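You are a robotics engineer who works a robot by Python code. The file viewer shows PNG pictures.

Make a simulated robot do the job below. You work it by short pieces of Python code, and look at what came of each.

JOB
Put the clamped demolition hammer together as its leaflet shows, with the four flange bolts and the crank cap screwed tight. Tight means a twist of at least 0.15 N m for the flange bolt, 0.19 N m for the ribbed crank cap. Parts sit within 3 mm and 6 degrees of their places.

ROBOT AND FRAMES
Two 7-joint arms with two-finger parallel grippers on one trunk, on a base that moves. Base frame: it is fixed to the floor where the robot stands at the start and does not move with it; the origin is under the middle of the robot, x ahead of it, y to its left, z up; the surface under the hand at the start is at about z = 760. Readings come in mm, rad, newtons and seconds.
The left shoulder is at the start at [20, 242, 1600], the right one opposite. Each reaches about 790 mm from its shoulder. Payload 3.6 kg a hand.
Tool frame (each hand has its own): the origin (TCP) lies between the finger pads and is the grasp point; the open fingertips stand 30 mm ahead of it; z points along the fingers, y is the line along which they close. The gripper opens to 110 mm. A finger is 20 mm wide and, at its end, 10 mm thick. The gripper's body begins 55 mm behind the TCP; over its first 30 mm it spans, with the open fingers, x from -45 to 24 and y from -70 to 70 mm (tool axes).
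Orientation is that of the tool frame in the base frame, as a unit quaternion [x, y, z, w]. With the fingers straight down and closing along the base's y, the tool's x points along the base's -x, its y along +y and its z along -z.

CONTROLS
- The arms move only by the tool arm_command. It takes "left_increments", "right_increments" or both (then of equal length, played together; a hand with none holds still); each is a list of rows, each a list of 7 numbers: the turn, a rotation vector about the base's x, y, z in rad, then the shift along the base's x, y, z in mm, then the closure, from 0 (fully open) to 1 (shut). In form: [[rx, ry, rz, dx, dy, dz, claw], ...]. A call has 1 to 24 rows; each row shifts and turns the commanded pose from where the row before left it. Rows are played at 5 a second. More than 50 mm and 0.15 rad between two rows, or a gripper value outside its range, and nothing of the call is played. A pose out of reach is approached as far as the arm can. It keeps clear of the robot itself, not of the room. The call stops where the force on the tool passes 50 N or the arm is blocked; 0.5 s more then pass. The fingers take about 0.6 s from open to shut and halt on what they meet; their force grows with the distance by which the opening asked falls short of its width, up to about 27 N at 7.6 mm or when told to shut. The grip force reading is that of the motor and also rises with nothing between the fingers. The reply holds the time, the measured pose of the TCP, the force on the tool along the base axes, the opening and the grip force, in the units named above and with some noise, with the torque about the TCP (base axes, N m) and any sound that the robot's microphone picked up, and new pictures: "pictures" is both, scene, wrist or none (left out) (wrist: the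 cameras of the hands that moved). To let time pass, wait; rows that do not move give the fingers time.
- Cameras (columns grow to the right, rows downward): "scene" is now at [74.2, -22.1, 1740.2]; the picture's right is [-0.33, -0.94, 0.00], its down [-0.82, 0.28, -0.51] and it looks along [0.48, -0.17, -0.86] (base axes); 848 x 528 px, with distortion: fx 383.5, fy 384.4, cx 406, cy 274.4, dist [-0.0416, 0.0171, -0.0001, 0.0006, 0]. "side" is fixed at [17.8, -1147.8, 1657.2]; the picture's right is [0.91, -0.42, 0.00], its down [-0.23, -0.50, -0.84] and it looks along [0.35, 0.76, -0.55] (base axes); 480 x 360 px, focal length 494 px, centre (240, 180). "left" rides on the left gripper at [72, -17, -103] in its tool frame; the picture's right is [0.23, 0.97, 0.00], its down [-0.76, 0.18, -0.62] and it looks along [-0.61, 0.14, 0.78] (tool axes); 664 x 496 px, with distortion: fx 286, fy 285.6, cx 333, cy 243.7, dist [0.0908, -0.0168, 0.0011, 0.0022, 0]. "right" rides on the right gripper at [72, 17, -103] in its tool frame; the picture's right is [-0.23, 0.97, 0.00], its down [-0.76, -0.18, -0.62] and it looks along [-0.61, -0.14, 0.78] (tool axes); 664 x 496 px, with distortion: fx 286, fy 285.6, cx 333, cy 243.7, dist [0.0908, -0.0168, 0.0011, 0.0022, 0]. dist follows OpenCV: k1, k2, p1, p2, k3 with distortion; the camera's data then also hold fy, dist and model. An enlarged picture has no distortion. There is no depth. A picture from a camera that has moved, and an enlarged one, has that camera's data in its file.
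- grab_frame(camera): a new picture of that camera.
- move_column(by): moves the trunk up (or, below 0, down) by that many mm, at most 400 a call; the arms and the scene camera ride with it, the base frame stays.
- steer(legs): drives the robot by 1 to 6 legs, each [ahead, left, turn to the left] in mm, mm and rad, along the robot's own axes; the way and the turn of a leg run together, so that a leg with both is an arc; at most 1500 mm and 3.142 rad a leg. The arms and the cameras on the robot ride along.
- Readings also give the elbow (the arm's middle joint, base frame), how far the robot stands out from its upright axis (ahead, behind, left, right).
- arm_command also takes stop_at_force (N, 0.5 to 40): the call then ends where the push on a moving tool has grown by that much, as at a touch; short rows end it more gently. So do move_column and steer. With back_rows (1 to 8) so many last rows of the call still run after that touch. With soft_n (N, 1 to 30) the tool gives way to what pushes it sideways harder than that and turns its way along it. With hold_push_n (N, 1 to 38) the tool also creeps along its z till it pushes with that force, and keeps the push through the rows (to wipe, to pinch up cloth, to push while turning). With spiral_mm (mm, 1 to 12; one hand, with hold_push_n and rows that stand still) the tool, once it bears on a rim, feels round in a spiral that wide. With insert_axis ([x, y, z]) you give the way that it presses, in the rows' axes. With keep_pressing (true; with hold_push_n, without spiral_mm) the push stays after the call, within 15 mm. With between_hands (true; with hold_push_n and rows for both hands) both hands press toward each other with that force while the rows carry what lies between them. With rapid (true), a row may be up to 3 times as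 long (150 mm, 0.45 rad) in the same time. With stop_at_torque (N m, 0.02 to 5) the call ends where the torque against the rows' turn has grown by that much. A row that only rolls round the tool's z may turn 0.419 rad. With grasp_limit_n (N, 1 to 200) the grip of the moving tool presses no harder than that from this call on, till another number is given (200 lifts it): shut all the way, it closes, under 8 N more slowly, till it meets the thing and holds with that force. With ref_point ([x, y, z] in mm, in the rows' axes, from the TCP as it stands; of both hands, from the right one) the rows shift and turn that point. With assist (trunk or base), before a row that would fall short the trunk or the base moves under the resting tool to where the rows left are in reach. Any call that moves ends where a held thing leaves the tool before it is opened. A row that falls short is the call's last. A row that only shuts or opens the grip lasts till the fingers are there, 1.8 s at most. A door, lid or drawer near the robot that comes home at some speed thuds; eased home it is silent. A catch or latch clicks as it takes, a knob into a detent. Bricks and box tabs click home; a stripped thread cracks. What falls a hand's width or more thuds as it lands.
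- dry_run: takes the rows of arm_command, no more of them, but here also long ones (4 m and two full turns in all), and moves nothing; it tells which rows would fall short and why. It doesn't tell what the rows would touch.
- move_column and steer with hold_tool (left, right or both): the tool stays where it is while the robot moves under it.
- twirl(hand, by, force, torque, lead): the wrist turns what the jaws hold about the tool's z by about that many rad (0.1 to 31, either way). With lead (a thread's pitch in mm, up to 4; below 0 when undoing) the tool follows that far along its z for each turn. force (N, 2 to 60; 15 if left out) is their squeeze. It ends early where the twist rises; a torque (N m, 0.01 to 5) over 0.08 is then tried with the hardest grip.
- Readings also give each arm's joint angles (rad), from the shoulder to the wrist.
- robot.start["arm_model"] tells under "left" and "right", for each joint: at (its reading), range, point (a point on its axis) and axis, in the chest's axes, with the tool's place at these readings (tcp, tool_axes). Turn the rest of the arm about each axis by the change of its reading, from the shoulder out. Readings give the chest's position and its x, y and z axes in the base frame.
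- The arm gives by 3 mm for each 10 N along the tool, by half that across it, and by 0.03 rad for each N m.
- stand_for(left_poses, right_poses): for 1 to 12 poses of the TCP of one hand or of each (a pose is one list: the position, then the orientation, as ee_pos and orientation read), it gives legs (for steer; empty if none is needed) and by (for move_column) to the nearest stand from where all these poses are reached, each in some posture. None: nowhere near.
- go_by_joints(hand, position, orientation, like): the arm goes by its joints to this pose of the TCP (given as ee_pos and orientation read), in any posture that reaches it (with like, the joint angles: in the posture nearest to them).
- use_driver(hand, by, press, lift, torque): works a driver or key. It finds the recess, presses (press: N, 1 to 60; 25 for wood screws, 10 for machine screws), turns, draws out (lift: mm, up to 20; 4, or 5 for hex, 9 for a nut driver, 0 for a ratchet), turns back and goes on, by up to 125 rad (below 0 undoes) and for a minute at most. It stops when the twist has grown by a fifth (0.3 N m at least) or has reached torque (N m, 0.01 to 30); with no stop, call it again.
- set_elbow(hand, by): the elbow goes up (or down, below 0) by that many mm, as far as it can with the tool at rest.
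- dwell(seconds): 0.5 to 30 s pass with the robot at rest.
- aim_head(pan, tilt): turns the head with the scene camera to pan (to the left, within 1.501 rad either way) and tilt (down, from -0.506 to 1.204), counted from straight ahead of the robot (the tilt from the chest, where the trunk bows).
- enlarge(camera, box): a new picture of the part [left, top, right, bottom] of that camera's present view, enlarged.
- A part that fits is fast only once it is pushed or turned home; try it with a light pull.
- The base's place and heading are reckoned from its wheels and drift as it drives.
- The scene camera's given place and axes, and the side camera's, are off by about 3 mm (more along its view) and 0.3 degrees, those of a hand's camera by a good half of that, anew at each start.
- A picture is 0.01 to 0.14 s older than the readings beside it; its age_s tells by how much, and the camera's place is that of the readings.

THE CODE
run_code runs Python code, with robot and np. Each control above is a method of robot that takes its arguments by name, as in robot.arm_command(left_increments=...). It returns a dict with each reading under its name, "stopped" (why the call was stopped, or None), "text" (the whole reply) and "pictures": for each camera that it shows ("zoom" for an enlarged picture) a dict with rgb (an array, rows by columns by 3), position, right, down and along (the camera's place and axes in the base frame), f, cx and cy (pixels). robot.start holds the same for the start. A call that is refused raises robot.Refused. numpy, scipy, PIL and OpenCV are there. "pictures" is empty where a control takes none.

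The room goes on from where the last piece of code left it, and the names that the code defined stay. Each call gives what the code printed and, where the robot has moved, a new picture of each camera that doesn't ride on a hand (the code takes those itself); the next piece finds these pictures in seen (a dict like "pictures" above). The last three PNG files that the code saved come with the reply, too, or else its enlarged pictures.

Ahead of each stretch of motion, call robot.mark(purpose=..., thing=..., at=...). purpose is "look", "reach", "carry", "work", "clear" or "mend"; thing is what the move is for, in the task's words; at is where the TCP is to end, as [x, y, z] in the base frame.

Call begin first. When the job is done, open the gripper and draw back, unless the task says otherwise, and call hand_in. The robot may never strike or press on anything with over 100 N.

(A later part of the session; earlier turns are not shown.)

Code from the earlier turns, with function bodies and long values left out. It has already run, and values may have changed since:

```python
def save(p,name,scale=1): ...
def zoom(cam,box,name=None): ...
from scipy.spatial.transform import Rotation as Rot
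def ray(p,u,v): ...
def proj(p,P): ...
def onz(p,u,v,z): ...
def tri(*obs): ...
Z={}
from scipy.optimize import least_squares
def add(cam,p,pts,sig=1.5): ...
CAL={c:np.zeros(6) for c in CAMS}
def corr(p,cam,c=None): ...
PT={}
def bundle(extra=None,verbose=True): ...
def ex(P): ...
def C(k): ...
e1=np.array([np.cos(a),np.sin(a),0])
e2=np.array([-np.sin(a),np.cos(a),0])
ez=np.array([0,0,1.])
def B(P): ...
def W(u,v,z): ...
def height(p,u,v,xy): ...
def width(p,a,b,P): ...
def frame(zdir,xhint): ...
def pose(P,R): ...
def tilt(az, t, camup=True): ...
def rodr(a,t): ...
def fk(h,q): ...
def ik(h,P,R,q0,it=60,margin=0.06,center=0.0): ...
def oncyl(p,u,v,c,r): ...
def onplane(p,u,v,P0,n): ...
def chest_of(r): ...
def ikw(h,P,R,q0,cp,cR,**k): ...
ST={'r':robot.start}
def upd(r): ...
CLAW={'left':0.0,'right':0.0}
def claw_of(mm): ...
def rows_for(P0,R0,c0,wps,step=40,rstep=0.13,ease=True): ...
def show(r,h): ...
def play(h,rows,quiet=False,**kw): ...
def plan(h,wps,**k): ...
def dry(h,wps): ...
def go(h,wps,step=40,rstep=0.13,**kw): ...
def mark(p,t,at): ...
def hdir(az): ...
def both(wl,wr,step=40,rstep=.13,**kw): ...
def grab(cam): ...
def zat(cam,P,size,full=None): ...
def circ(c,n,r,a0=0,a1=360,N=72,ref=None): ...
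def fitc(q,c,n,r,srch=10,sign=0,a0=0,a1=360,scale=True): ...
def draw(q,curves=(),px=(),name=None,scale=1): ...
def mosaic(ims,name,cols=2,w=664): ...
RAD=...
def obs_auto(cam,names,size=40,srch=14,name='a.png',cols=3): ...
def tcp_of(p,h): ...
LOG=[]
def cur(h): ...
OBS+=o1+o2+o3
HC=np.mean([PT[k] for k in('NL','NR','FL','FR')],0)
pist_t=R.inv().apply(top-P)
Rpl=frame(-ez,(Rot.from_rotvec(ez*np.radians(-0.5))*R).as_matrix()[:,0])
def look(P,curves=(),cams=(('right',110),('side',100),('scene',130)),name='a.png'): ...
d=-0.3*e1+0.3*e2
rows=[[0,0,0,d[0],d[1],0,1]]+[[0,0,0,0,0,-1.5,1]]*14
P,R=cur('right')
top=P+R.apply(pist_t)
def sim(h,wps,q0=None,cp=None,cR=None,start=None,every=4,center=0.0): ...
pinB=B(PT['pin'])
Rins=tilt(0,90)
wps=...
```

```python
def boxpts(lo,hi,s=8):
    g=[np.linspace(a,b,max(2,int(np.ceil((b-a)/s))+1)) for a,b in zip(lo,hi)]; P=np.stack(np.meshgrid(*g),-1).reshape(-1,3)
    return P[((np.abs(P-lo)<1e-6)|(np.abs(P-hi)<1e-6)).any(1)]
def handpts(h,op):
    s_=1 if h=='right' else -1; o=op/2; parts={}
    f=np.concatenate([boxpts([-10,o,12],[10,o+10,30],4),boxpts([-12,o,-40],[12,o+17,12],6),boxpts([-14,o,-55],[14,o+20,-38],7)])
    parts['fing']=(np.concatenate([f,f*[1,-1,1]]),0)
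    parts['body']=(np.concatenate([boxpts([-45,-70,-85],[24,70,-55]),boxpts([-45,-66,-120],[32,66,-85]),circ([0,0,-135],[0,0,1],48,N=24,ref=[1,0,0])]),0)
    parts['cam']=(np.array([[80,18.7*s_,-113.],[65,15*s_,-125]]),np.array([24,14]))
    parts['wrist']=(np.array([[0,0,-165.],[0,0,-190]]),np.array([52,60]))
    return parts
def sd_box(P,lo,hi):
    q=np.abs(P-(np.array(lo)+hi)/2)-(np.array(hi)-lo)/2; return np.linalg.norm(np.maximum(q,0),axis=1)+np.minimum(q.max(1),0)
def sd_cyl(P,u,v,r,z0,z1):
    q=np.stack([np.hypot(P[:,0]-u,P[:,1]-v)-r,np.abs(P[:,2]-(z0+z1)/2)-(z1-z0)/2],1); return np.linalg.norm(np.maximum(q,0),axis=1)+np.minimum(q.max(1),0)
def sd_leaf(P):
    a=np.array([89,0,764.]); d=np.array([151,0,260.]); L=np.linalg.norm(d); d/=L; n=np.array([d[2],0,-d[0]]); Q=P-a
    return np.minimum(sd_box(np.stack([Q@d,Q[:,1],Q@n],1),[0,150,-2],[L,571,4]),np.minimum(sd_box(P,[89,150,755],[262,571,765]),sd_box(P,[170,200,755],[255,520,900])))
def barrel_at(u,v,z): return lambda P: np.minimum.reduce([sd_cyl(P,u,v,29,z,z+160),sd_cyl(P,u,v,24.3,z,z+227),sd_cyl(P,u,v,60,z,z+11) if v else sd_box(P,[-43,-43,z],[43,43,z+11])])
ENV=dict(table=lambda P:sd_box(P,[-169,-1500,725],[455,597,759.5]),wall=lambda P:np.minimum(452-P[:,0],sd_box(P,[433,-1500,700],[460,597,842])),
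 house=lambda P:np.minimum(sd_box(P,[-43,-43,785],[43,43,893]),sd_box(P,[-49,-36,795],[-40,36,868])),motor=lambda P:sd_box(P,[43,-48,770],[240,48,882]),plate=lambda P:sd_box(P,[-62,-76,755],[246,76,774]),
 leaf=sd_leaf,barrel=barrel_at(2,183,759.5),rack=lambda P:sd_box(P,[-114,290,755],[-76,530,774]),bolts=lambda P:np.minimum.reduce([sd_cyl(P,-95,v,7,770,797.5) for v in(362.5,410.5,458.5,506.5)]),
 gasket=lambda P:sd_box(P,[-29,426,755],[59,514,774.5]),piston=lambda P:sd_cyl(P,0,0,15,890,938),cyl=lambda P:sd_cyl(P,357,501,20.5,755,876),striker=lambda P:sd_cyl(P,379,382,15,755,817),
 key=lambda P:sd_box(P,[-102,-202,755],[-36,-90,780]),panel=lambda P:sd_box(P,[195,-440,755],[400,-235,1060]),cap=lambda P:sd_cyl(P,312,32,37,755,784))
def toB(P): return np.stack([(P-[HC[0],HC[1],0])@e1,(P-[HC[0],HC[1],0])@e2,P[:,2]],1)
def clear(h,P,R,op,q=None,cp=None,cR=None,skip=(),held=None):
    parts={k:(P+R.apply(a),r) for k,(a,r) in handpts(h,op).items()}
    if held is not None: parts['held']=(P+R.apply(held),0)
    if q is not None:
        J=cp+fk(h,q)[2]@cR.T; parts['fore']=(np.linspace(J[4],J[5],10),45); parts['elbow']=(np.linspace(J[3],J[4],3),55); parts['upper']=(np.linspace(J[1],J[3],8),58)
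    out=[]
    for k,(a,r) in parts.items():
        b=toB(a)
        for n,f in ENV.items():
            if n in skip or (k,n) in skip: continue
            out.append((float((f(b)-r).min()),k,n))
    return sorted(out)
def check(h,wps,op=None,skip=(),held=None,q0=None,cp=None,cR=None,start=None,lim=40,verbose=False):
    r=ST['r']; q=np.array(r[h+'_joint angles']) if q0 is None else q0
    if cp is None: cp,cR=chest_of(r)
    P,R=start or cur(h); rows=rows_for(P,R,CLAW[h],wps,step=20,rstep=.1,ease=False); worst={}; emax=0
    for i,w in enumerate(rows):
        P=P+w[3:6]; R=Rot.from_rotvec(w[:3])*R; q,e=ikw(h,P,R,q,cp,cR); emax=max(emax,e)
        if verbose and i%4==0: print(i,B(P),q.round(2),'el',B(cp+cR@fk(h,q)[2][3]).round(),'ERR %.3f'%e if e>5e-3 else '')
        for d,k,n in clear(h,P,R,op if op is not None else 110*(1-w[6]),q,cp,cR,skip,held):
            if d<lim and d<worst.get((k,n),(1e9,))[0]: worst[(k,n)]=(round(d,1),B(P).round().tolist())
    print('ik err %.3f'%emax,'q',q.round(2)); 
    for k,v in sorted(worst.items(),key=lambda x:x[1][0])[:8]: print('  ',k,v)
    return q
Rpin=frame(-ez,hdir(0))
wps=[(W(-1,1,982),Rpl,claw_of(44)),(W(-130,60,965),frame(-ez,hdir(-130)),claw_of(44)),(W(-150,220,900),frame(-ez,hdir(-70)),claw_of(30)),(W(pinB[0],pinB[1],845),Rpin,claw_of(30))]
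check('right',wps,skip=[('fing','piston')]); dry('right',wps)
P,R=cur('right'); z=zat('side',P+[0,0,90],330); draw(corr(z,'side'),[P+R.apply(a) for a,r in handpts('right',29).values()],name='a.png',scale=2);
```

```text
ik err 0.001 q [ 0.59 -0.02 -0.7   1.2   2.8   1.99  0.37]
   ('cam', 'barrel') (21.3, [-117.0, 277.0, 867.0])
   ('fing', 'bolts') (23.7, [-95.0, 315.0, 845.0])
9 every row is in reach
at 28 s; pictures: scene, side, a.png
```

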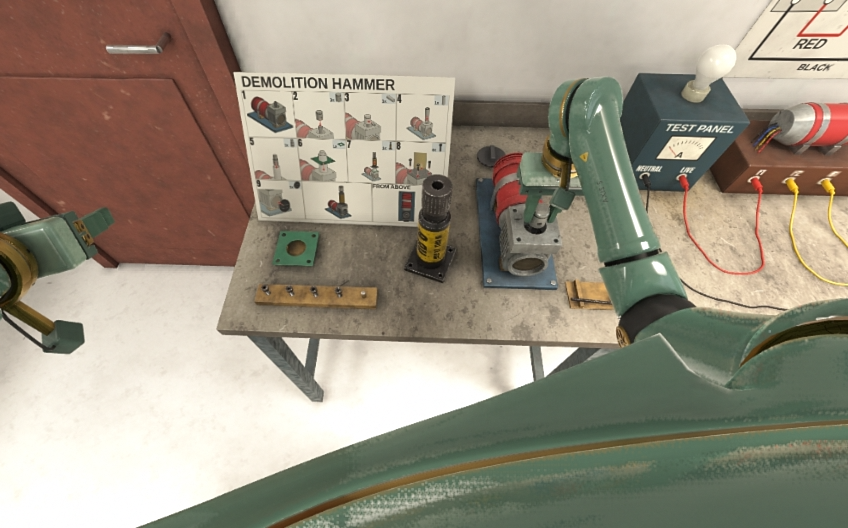

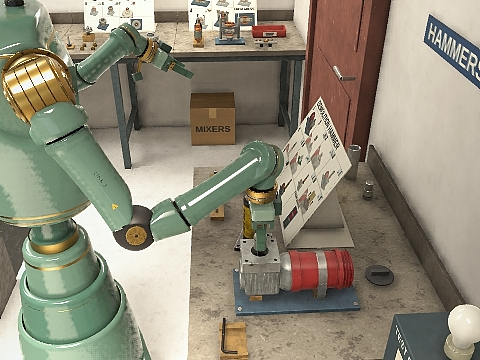

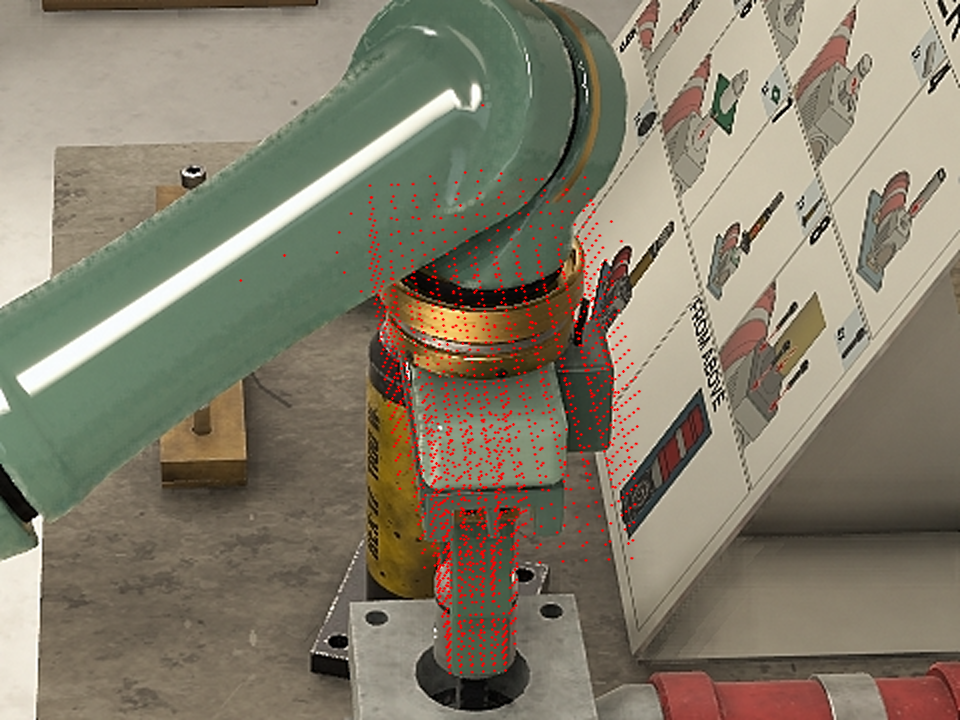

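```python
mark('clear','piston',W(-1,1,982))
play('right',[[0]*6+[claw_of(44)]],quiet=True)
wps=[(W(-1,1,982),Rpl,claw_of(44),3),(W(-130,60,965),frame(-ez,hdir(-130)),claw_of(40)),(W(-160,245,895),frame(-ez,hdir(-65)),claw_of(28)),(W(pinB[0],pinB[1],845),Rpin,claw_of(24))]
check('right',wps,skip=[('fing','piston')])
t=dry('right',wps)
if 'every' in t:
    rows=plan('right',wps); 
    mark('reach','piston pin',W(pinB[0],pinB[1],808))
    r=play('right',rows)
    z=zat('right',PT['pin']+[0,0,5],90); Z['r_pin']=z; draw(corr(z,'right'),[circ(PT['pin'],ez,2.8,N=16),circ(PT['pin']-15*ez,ez,3.5,N=16)],name='b.png')
    look(W(0,0,920),[circ(W(0,0,937.5),ez,13.5,N=36),circ(W(-15,0,915),e1,3.9,N=12)],cams=(('side',80),('scene',100)))
```

```text
ik err 0.001 q [ 0.59 -0.02 -0.7   1.2   2.8   2.    0.37]
   ('fing', 'bolts') (25.8, [-95.0, 315.0, 845.0])
   ('cam', 'barrel') (30.7, [-123.0, 285.0, 866.0])
   ('fing', 'house') (33.1, [-1.0, 1.0, 956.0])
11 every row is in reach
right t 35.6 P [453.866 -48.579 844.923] B [-96.2 315.3 844.9] z [-0.007 -0.001 -1.   ] x [ 1.    -0.005 -0.007] F [0.5, -0.1, 0.0] T [0.01, 0.0, -0.03] open 24.6 grip 0.1 q [0.513, -0.131, -0.492, 1.206, 2.559, 2.054, 0.195]  
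   | right joints allow a turn about the tool's z of: [0.349, -3.316]
at 36 s; pictures: scene, side, b.png, a.png
```

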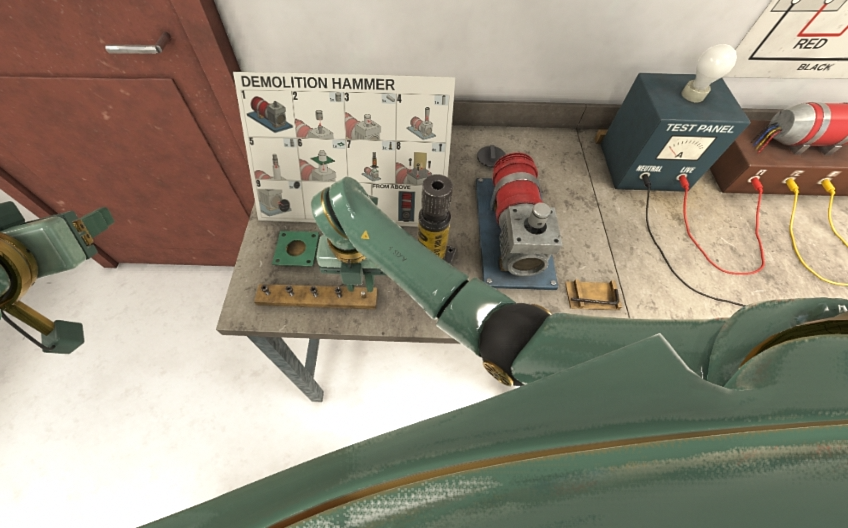

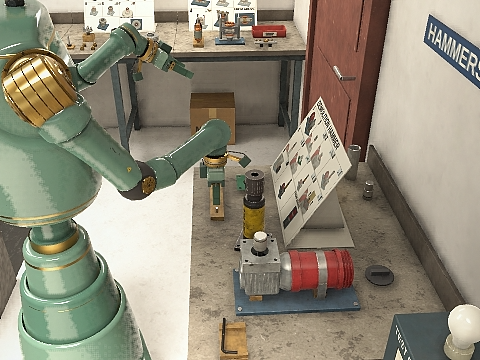

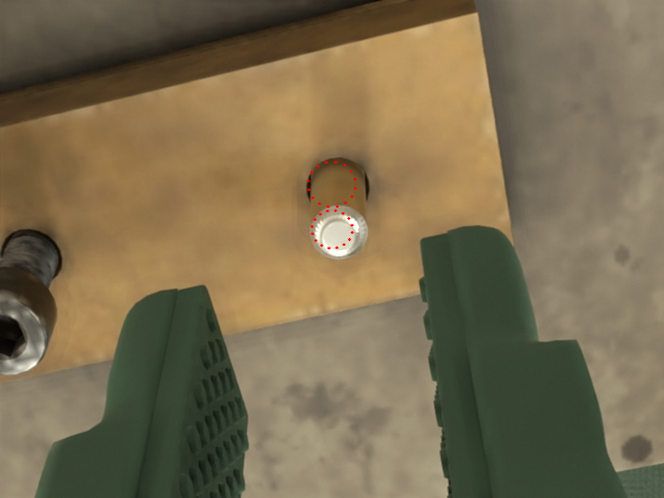

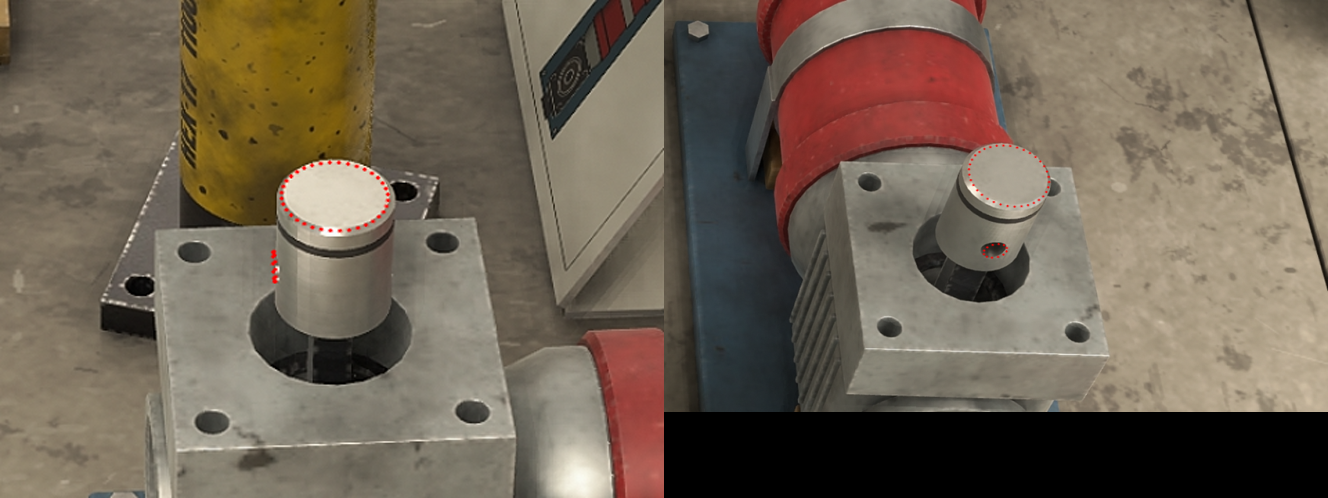

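```python
OBS.append(('right',Z['r_pin'],'pin',338,233,1.5))
RAD.update(b1=6.2,b2=6.2,b3=6.2,b4=6.2)
full=grab('right'); ims=[]
for n in('b1','b2'):
    z=zat('right',PT[n],30,full); Z['r_'+n]=z; ims.append(draw(corr(z,'right'),[circ(PT[n],ez,6.2,N=24),PT[n]]))
for cam in('scene','side'):
    z=zat(cam,PT['pin'],60); Z[cam+'_pin']=z; ims.append(draw(corr(z,cam),[circ(PT['pin'],ez,3.5,N=12),circ(PT['b1'],ez,6.2,N=24)]))
mosaic(ims,'a.png',2)
```

```text
at 36 s; pictures: a.png
```

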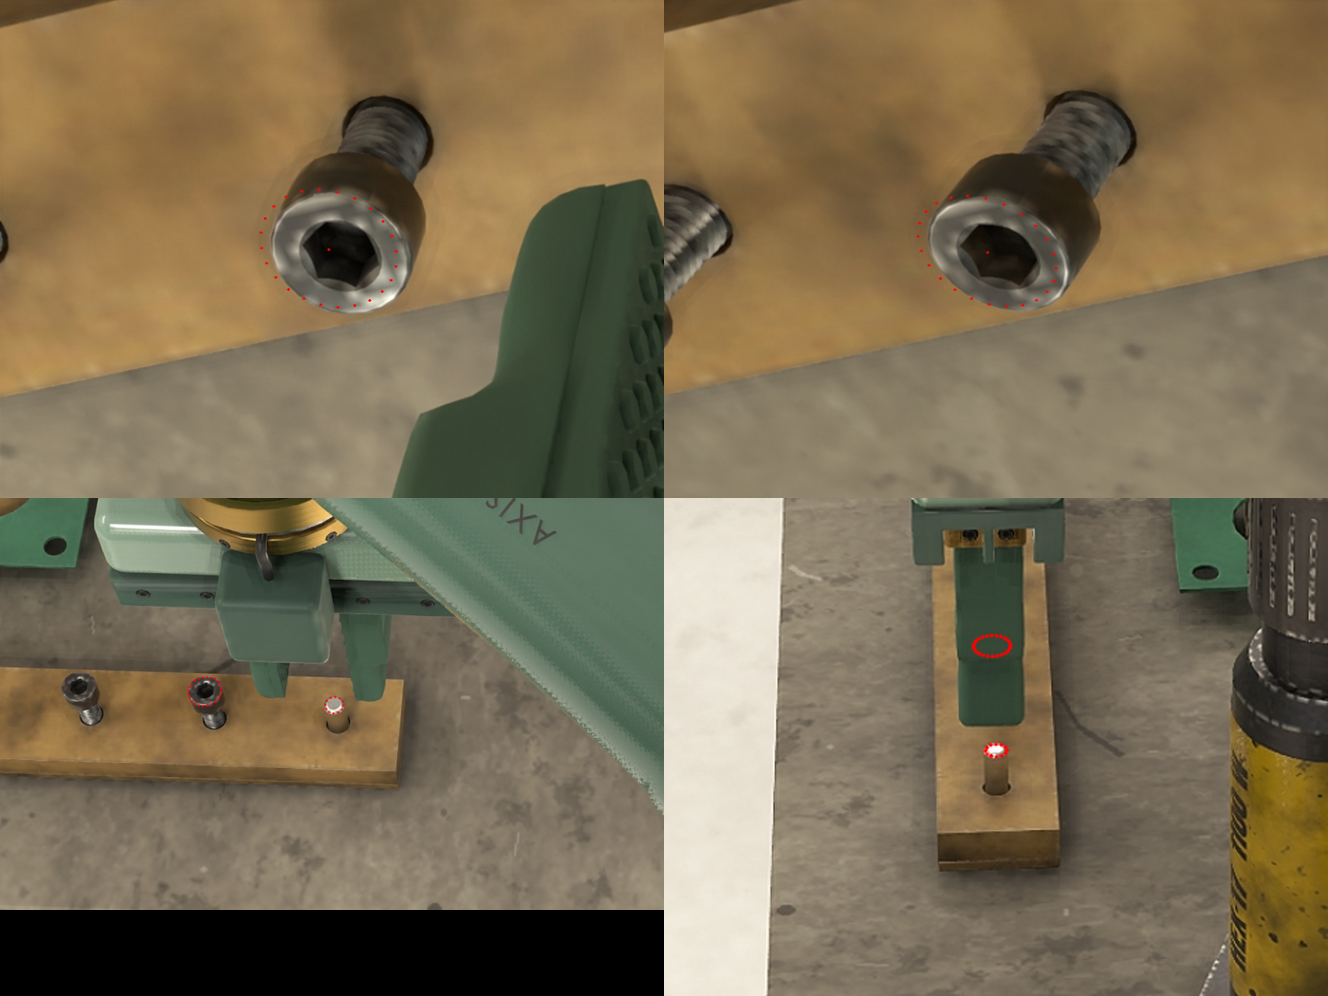

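```python
OBS+=[('right',Z['r_b1'],'b1',341,254,2),('right',Z['r_b2'],'b2',336,253,2)]
bundle(ex,False); HC=np.mean([PT[k] for k in('NL','NR','FL','FR')],0); print(HC,CAL['right'],B(PT['pin']))
q=corr(Z['r_pin'],'right'); pin=onz(q,338,233,PT['pin'][2]); print(B(pin),B(onz(q,338,186,773.5)))
tgt=np.r_[pin[:2],pin[2]-11+30]
mark('reach','piston pin',tgt)
r=go('right',[(tgt+[0,0,12],Rpin,claw_of(20),2)])
r=go('right',[(tgt,Rpin,claw_of(16),3)])
z=zat('right',pin,70); draw(corr(z,'right'),[circ(pin,ez,4,N=16)],name='a.png')
P,R=cur('right'); print(R.inv().apply(pin-P))
```

```text
rms 0.2665771809510015
[ 428.205 -377.371  893.049] [ 0.003  0.002 -0.002 -0.218 -1.293 -2.446] [-95.2 314.2 789.1]
[-95.3 314.1 789.1] [-95.3 314.  773.5]
right t 36.5 P [453.521 -50.291 820.742] B [-95.8 313.8 820.7] z [ 0.002  0.    -1.   ] x [1.    0.003 0.002] F [1.0, 0.1, -0.3] T [-0.01, 0.06, 0.03] open 20.4 grip 0.1 q [0.496, -0.157, -0.449, 1.127, 2.571, 1.929, 0.22]  
   | right joints allow a turn about the tool's z of: [0.175, -3.316]
right t 37.9 P [456.356 -51.661 808.311] B [-92.6 313.5 808.3] z [-0. -0. -1.] x [ 1.     0.003 -0.   ] F [-0.1, 0.4, -0.1] T [0.01, 0.0, -0.04] open 15.7 grip 0.0 q [0.503, -0.175, -0.421, 1.063, 2.581, 1.859, 0.234]  
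   | right joints allow a turn about the tool's z of: [0.175, -3.316]
[-2.62  -0.603 19.205]
at 38 s; pictures: scene, side, a.png
```

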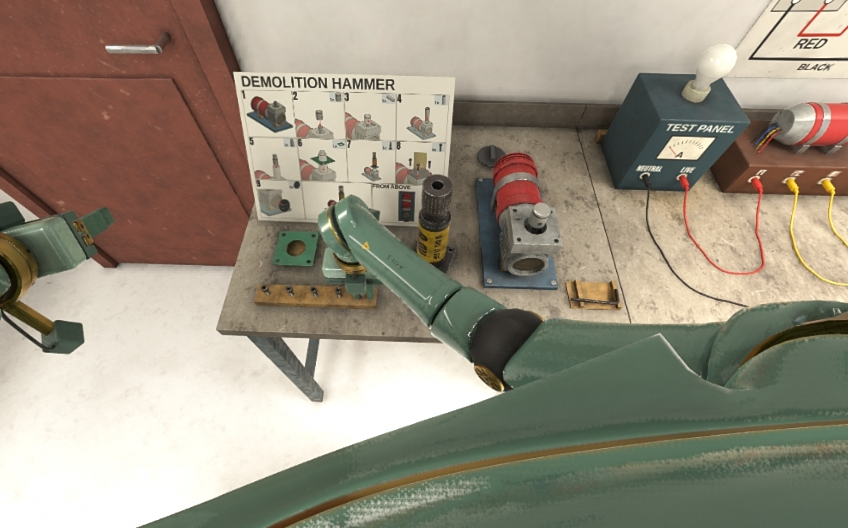

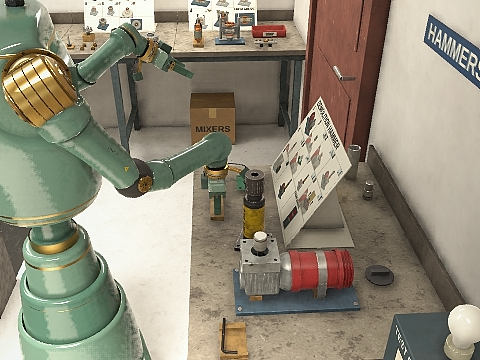

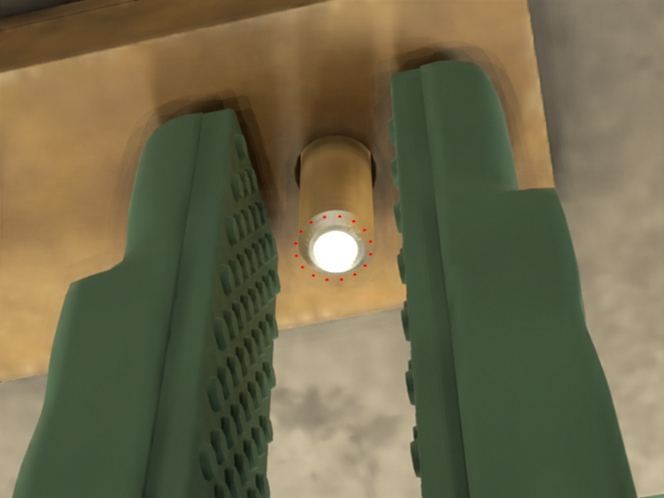

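```python
r=play('right',[[0]*6+[1]],grasp_limit_n=200)
P,R=cur('right'); pin_t=R.inv().apply(pin-P); print(pin_t)
z=zat('right',pin,70); Z['r_pin2']=z; draw(corr(z,'right'),[circ(pin,ez,4,N=16)],name='b.png')
tipg=np.array([pin_t[0],0,pin_t[2]+28])
tgt=W(-15-22,0,915)-Rins.apply(tipg); print(B(tgt))
wps=[(P+[0,0,45],Rpin,1,3),(W(-135,270,900),tilt(0,12),1),(W(-150,120,935),tilt(0,50),1),(W(-115,10,925),tilt(0,85),1),(tgt,Rins,1,2)]
check('right',wps,op=8,skip=[('fing','rack')]); t=dry('right',wps)
if 'every' in t:
    mark('carry','piston pin',tgt)
    r=go('right',wps)
    P,R=cur('right'); tip=P+R.apply(tipg); print(B(tip))
    look(W(-30,0,915),[circ(tip,e1,4,N=12),circ(W(-15,0,915),e1,4.2,N=12)],cams=(('right',80),('side',90),('scene',110)))
```

```text
right t 38.5 P [456.08  -51.876 807.791] B [-92.8 313.2 807.8] z [ 0.001 -0.001 -1.   ] x [1.    0.003 0.001] F [-0.3, -0.1, 1.6] T [-0.05, -0.01, -0.03] open 6.6 grip 27.5 q [0.501, -0.175, -0.421, 1.065, 2.581, 1.859, 0.232]  
   | right joints allow a turn about the tool's z of: [0.175, -3.316]
[-2.471 -0.913 18.68 ]
[-83.7  -0.  917.5]
ik err 0.000 q [-0.25  0.77 -0.69  1.85  1.33  1.42  1.66]
   ('fing', 'house') (18.0, [-84.0, -0.0, 918.0])
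   ('fing', 'bolts') (25.0, [-93.0, 313.0, 823.0])
   ('fing', 'table') (33.1, [-93.0, 313.0, 823.0])
   ('fing', 'piston') (38.8, [-84.0, -0.0, 918.0])
9 every row is in reach
right t 42.6 P [ 348.611 -343.932  917.999] B [-86.3   2.1 918. ] z [ 1.     0.001 -0.006] x [ 0.006 -0.003  1.   ] F [0.4, -0.5, -0.4] T [0.0, 0.01, 0.0] open 6.6 grip 27.5 q [-0.216, 0.792, -0.75, 1.855, 1.337, 1.473, 1.642]  
   | right joints allow a turn about the tool's z of: [1.396, -5.411]
[-39.6   2.2 915.2]
at 43 s; pictures: scene, side, b.png, a.png
```

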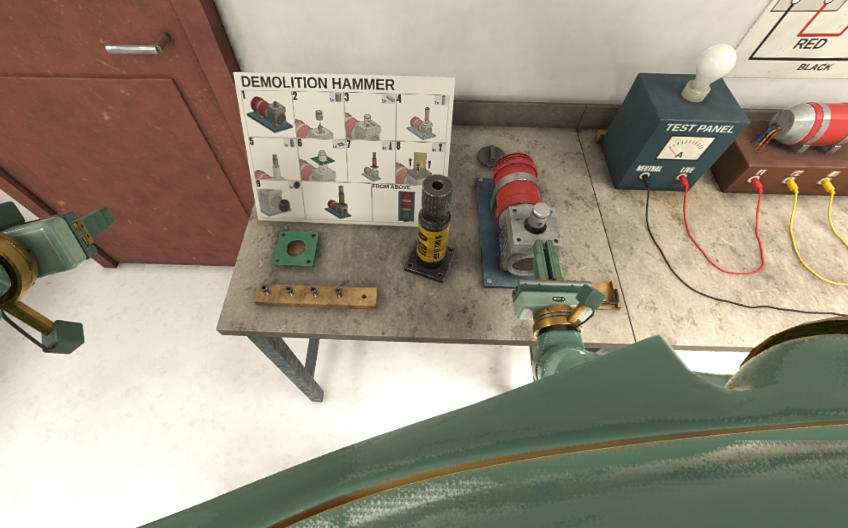

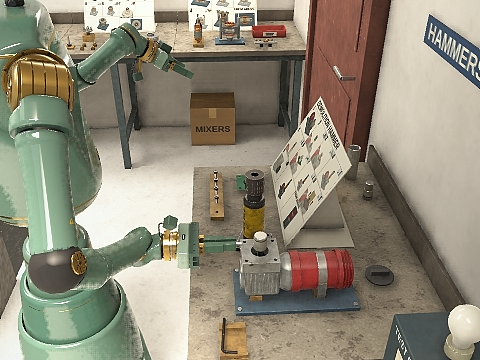

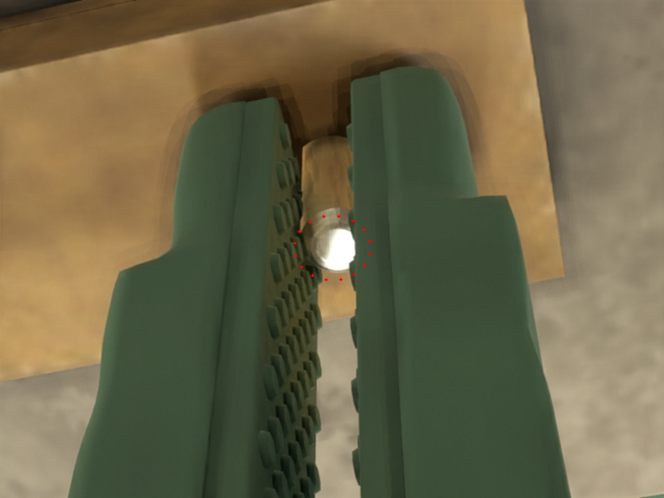

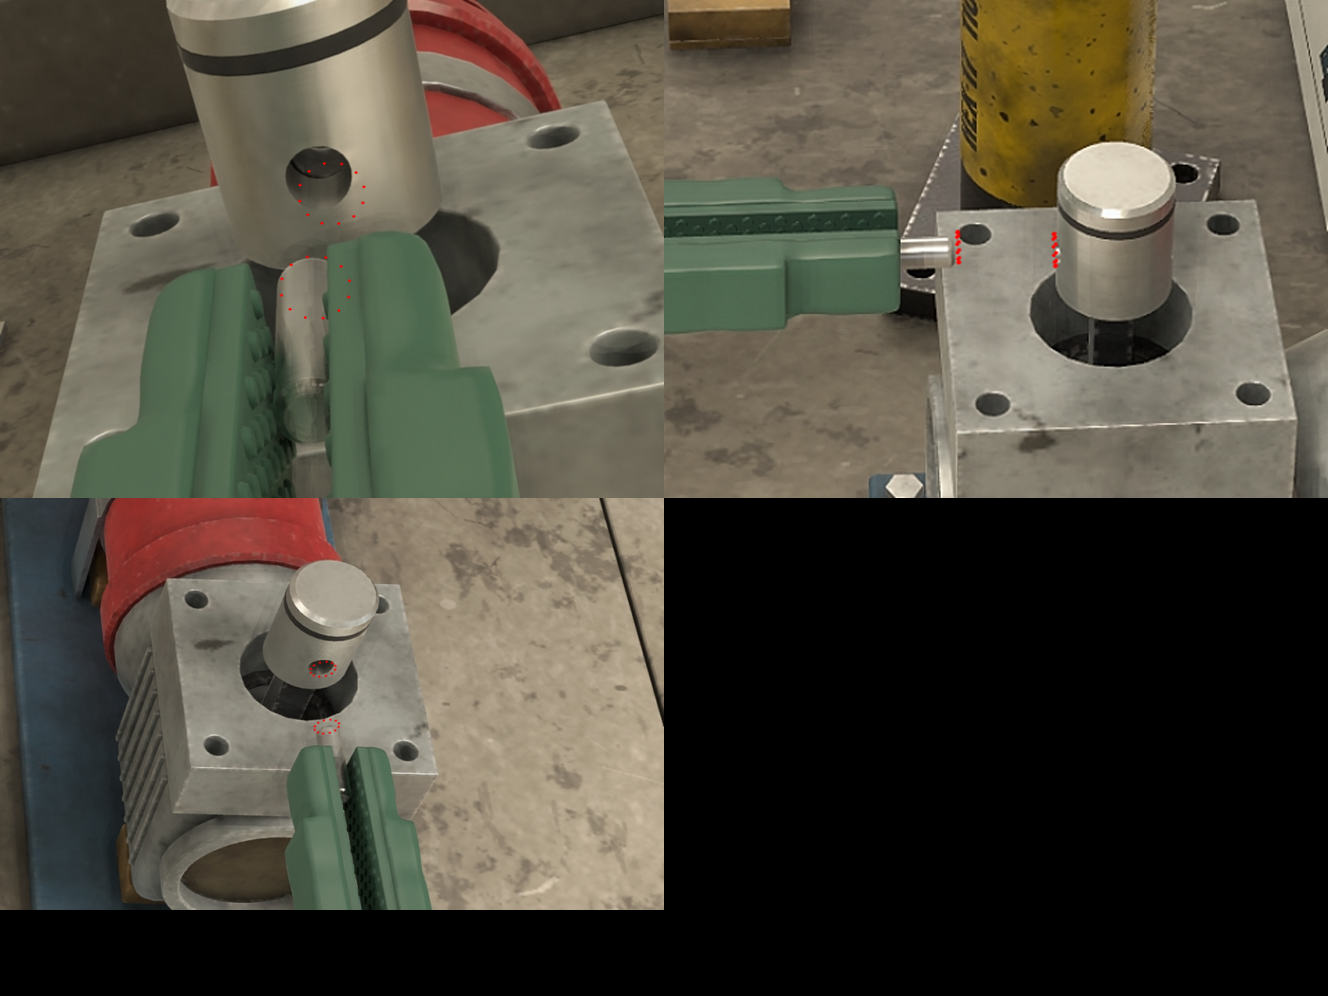

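```python
o1=obs_auto('right',['NL','NR','FL','FR'],name='b.png',srch=30,cols=4)
for cam,sz in(('right',45),('side',45),('scene',55)):
    z=zat(cam,W(-32,1,914),sz); Z['pin_'+cam]=z
mosaic([draw(Z['pin_'+c]) for c in('right',)],'a.png',1,w=996)
save(Z['pin_side'],'c.png',2); print([Z['pin_'+c]['rgb'].shape for c in('right','side','scene')])
print(LOG[-1])
```

```text
right NL off [-11.1 -11.3] r 4.88 rms 0.46 px/mm 9.8
right NR off [-11.9 -16.1] r 4.18 rms 0.72 px/mm 10.4
right FL off [ -9.5 -11.4] r 4.1 rms 0.8 px/mm 7.7
right FR off [-10.  -11.8] r 4.07 rms 0.8 px/mm 8.1
[(498, 664, 3), (360, 480, 3), (527, 848, 3)]
('right', 42.6, array([-1.396,  0.502,  0.299]), array([0.001, 0.001, 0.   ]))
at 43 s; pictures: b.png, a.png, c.png
```

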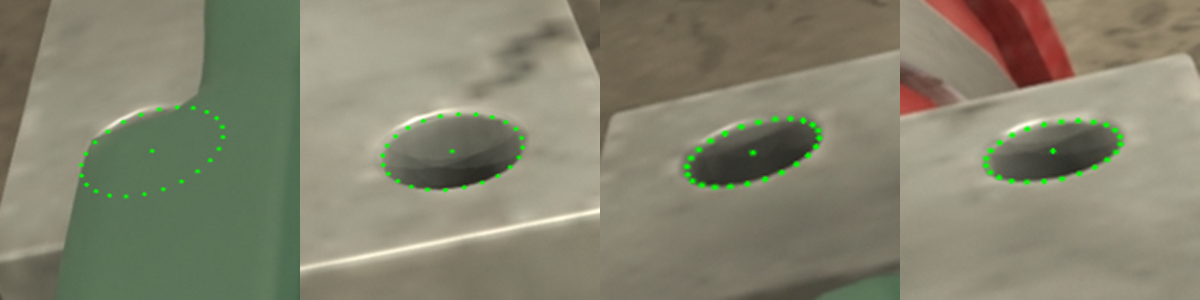

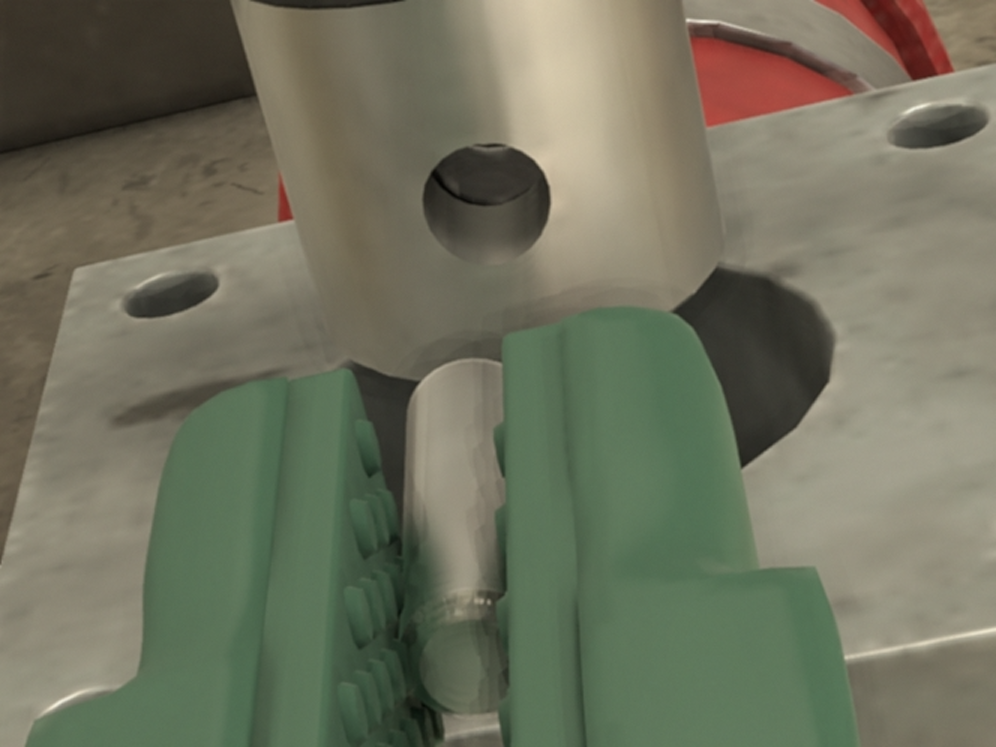

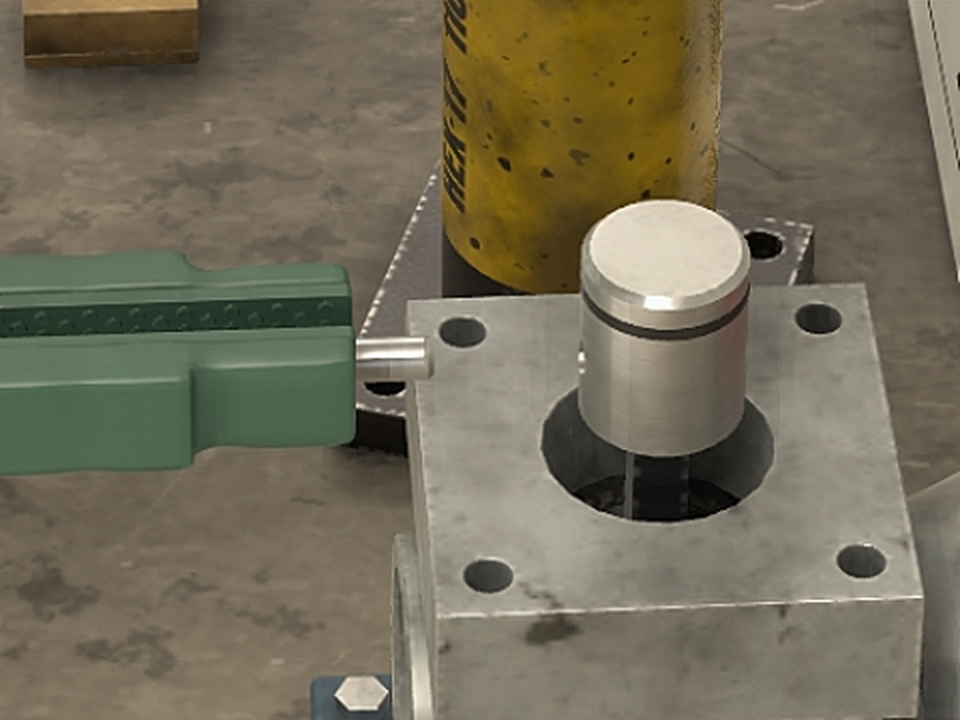

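```python
OBS+=o1[1:]; bundle(ex,False); HC=np.mean([PT[k] for k in('NL','NR','FL','FR')],0); print(HC,CAL['right'],CAL['side'])
q=corr(Z['pin_right'],'right'); s=corr(Z['pin_side'],'side')
for o in o1[1:]: print(o[2],np.array(o[3:5])-proj(corr(o[1],'right'),PT[o[2]]))
def up(u,v,k): return ((u+.5)/k-.5,(v+.5)/k-.5)
hole=onplane(q,*up(487,204,1.5),W(-14.7,0,0),e1); print('hole',B(hole),width(q,up(424,204,1.5),up(550,204,1.5),hole))
P,R=cur('right'); print('TCP',B(P))
rear=onplane(q,*up(458,668,1.5),P+R.apply([0,0,pin_t[2]]),e1); print('rear',B(rear),R.inv().apply(rear-P))
for u,v in[(362,359.5),(426,358.5),(433,358.5),(355,359.5),(582,362)]: print(u,v,B(onplane(s,*up(u,v,2),rear if u<500 else hole,e2)))
print('dia',width(s,up(400,338,2),up(400,380,2),rear))
```

```text
rms 0.2647396345113918
[ 428.246 -377.066  894.179] [ 0.003  0.002 -0.003 -0.019 -0.487 -3.305] [ 0.002  0.001 -0.003  1.216 -1.566 -0.668]
NR [-3.634 -0.177]
FL [-3.087 -0.07 ]
FR [-3.113 -0.066]
hole [-14.7   0.7 916.7] 8.37873531330918
TCP [-86.2   1.8 918. ]
rear [-67.6   2.9 914.9] [-2.942 -1.08  18.7  ]
362 359.5 [-53.2   2.9 914.2]
426 358.5 [-41.8   2.9 913.9]
433 358.5 [-40.5   2.9 913.9]
355 359.5 [-54.5   2.9 914.3]
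582 362 [-13.9   0.7 913.7]
dia 7.440251251313574
at 43 s; pictures: none, as the robot has not moved
```

```python
def nudge(h,du,dv,dz,n=3,claw=None,rot=None,**kw):
    d=(du*e1+dv*e2+dz*ez)/n; rv=np.zeros(3) if rot is None else np.array(rot)/n
    return play(h,[[*map(float,rv),*map(float,d),CLAW[h] if claw is None else claw]]*n,**kw)
rear_t=R.inv().apply(rear-P)
mark('work','piston pin',W(-54,0,919))
r=nudge('right',20.5,-2.2,2.2,4)
def pinlook():
    for cam,sz in(('right',45),('side',45)):
        Z['pin_'+cam]=zat(cam,W(-24,1,915),sz)
    P,R=cur('right'); rear=P+R.apply(rear_t); q=corr(Z['pin_right'],'right')
    c,s_,e,uv=fitc(q,W(-14.7,0.7,916.7),e1,4.2,20,1,a0=0,a1=360); hole=onplane(q,*c,W(-14.7,0,0),e1)
    print('rear',B(rear),'hole',B(hole),s_,e)
    cv=[circ(rear+R.apply([0,0,25.3]),R.as_matrix()[:,2],3.9,N=20),circ(rear+R.apply([0,0,1.7]),R.as_matrix()[:,2],3.9,N=20)]
    draw(q,cv,px=[uv[::3]],name='a.png',scale=1.5); draw(corr(Z['pin_side'],'side'),cv+[circ(W(0,.5,939),ez,13.5,N=24)],name='b.png',scale=2)
pinlook()
```

```text
right t 43.8 P [ 368.564 -355.602  921.224] B [-63.4  -1.8 921.2] z [ 1.     0.001 -0.005] x [ 0.005 -0.002  1.   ] F [0.0, -0.4, -0.4] T [-0.01, -0.03, -0.01] open 6.6 grip 27.2 q [-0.171, 0.806, -0.742, 1.833, 1.393, 1.435, 1.66]  
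   | right joints allow a turn about the tool's z of: [1.396, -4.712]
rear [-44.7  -0.7 918.2] hole [-14.7  -0.3 918.4] 1.0140875721848863 0.4445224405925555
at 44 s; pictures: scene, side, a.png, b.png
```

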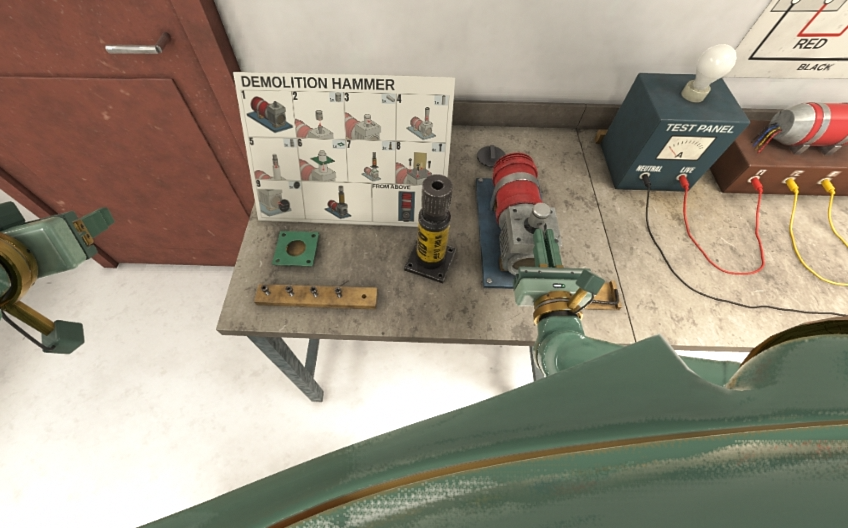

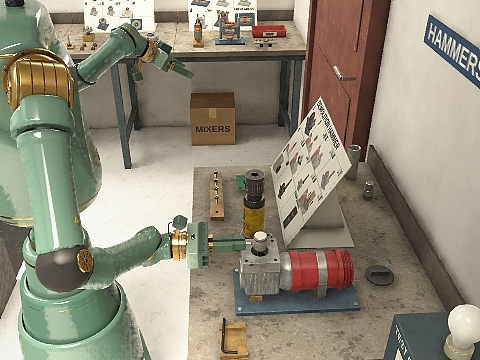

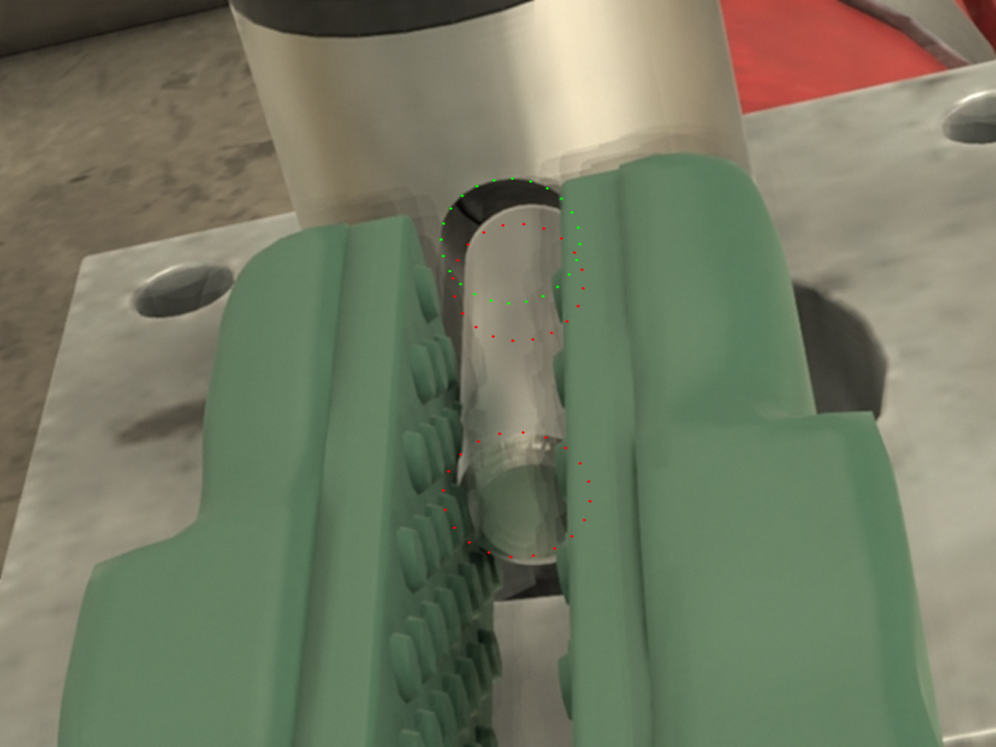

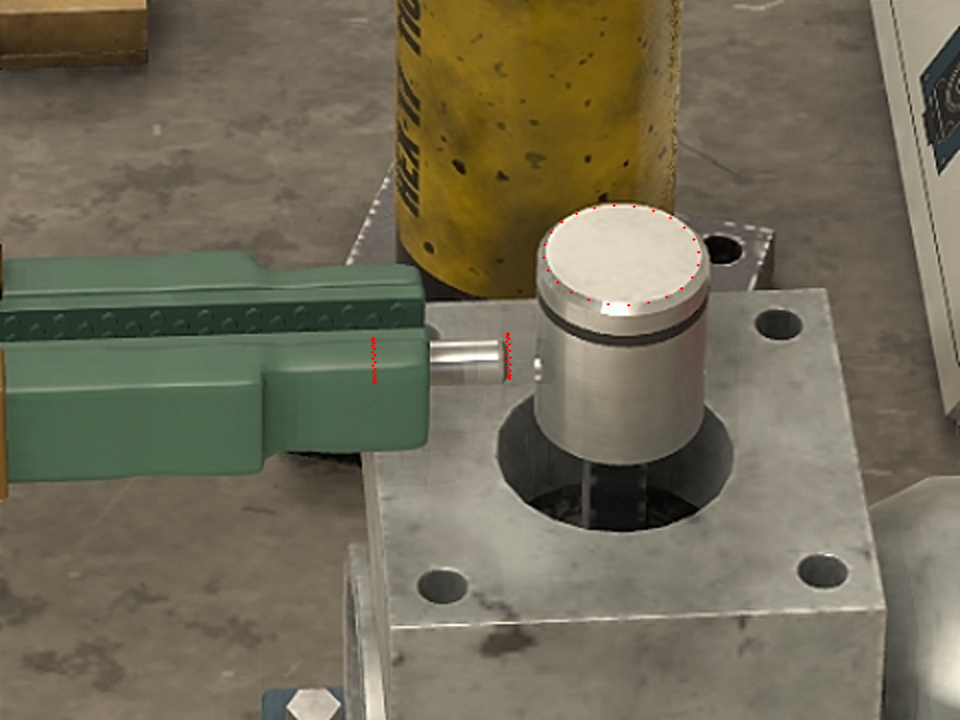

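```python
def pnp(obs,cam,prior=1.2,rprior=.0012):
    """obs: (pic,P3d,u,v); returns world shift+rot of the camera"""
    def app(p,x):
        q=corr(p,cam); R=Rot.from_rotvec(x[3:]); q['position']=q['position']+x[:3]
        for k in('right','down','along'): q[k]=R.apply(q[k])
        return q
    f=lambda x: np.concatenate([(proj(app(p,x),P)-[u,v])/1.2 for p,P,u,v in obs]+[x[:3]/prior,x[3:]/rprior])
    s=least_squares(f,np.zeros(6),x_scale='jac',loss='soft_l1',f_scale=2); print('pnp shift',np.array([s.x[:3]@e1,s.x[:3]@e2,s.x[2]]),s.x[3:],'res',s.fun[:-6].round(1)); return s.x,lambda p:app(p,s.x)
o1=obs_auto('right',['NR','FL','FR'],name='c.png',srch=30,cols=4)
x,fix=pnp([(o[1],PT[o[2]],o[3],o[4]) for o in o1],'right')
q=fix(Z['pin_right']); s=corr(Z['pin_side'],'side')
c,s_,e,uv=fitc(q,W(-14.7,0.7,916.7),e1,4.2,25,1); hole=onplane(q,*c,W(-14.7,0,0),e1); print('hole',B(hole),'in side',(proj(s,hole)+.5)*2-.5)
fr,e=tri((q,*up(527,261,1.5)),(s,*up(502,361.5,2))); print('front',B(fr),e)
print('rear',B(onplane(q,*up(528,512,1.5),fr-25.3*e1,e1)))
for zz in (0,): print('pin dia px',width(q,up(464,262,1.5),up(527,262,1.5),fr))
draw(q,[circ(fr,e1,3.75,N=24),circ(hole,e1,4.2,N=24)],name='a.png',scale=1.5);
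```

```text
right NR off [  1.8 -20.5] r 4.24 rms 0.79 px/mm 11.3
right FL off [  1.7 -14.8] r 4.08 rms 0.69 px/mm 8.2
right FR off [  0.6 -15.4] r 4.11 rms 0.77 px/mm 8.6
pnp shift [-1.229  0.473 -1.199] [ 0.  0. -0.] res [-0.2  0.1 -0.2  0.1  0.5 -0. ]
hole [-14.7   0.4 916.5] in side [534.2   357.381]
front [-20.4  -1.3 917.7] [0.3, 0.3]
rear [-45.7  -0.8 916.7]
pin dia px 3.7482564808218157
at 44 s; pictures: c.png, a.png
```

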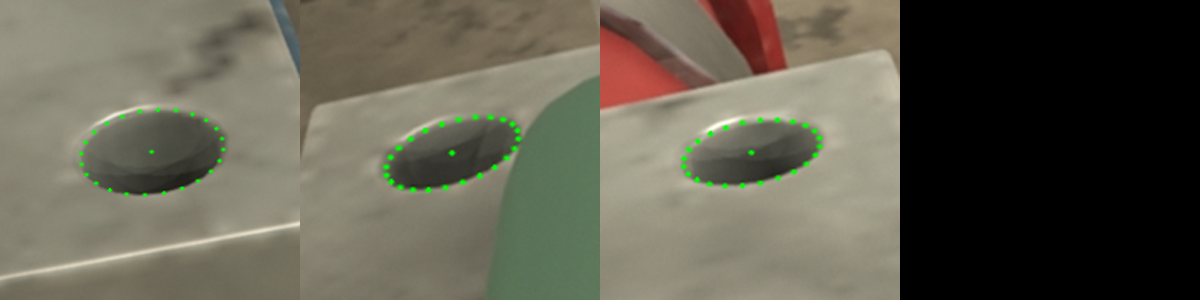

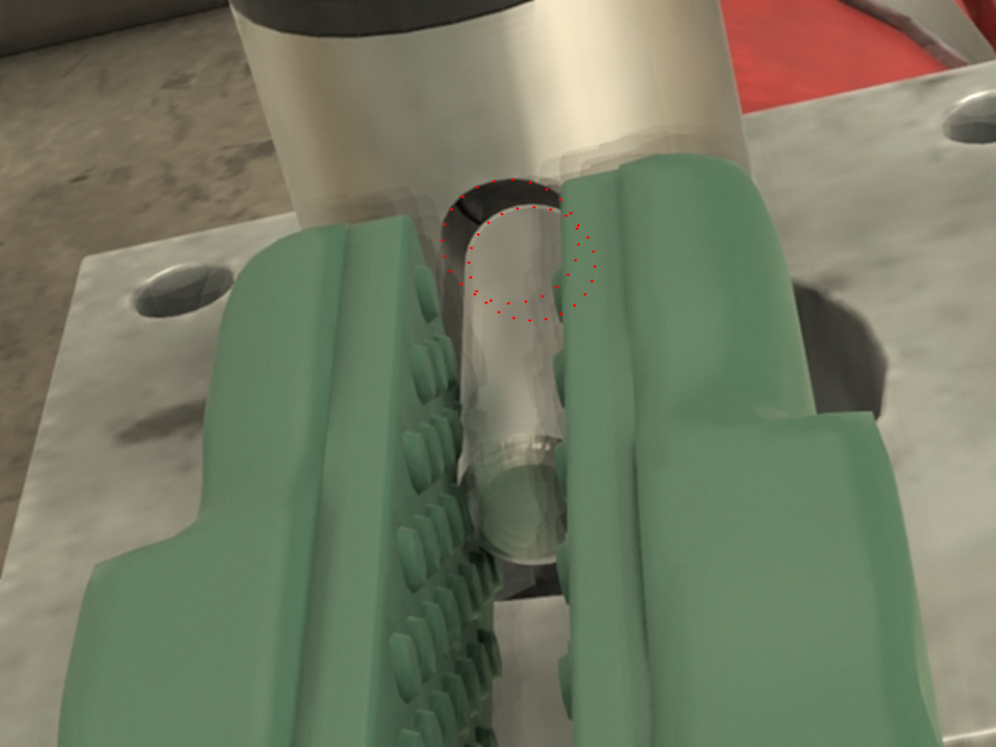

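```python
d=1.2*e2-0.6*ez+1.0*e1
rows=[[0,0,0,*map(float,d),1]]+[[0,0,0,*map(float,1.5*e1),1]]*11
r=play('right',rows,stop_at_force=4)
for cam,sz in(('right',45),('side',45)): Z['pin_'+cam]=zat(cam,W(-24,1,915),sz)
draw(Z['pin_right'],name='a.png',scale=1.5); draw(Z['pin_side'],name='b.png',scale=2);
```

```text
right t 46.6 P [ 384.218 -360.772  919.534] B [-46.9  -0.9 919.5] z [ 1.     0.001 -0.001] x [ 0.001 -0.001  1.   ] F [-0.5, -0.3, -2.5] T [0.03, 0.06, 0.02] open 6.6 grip 27.3 q [-0.127, 0.799, -0.742, 1.792, 1.421, 1.401, 1.679]  
   | right joints allow a turn about the tool's z of: [1.222, -4.712]
at 47 s; pictures: scene, side, a.png, b.png
```

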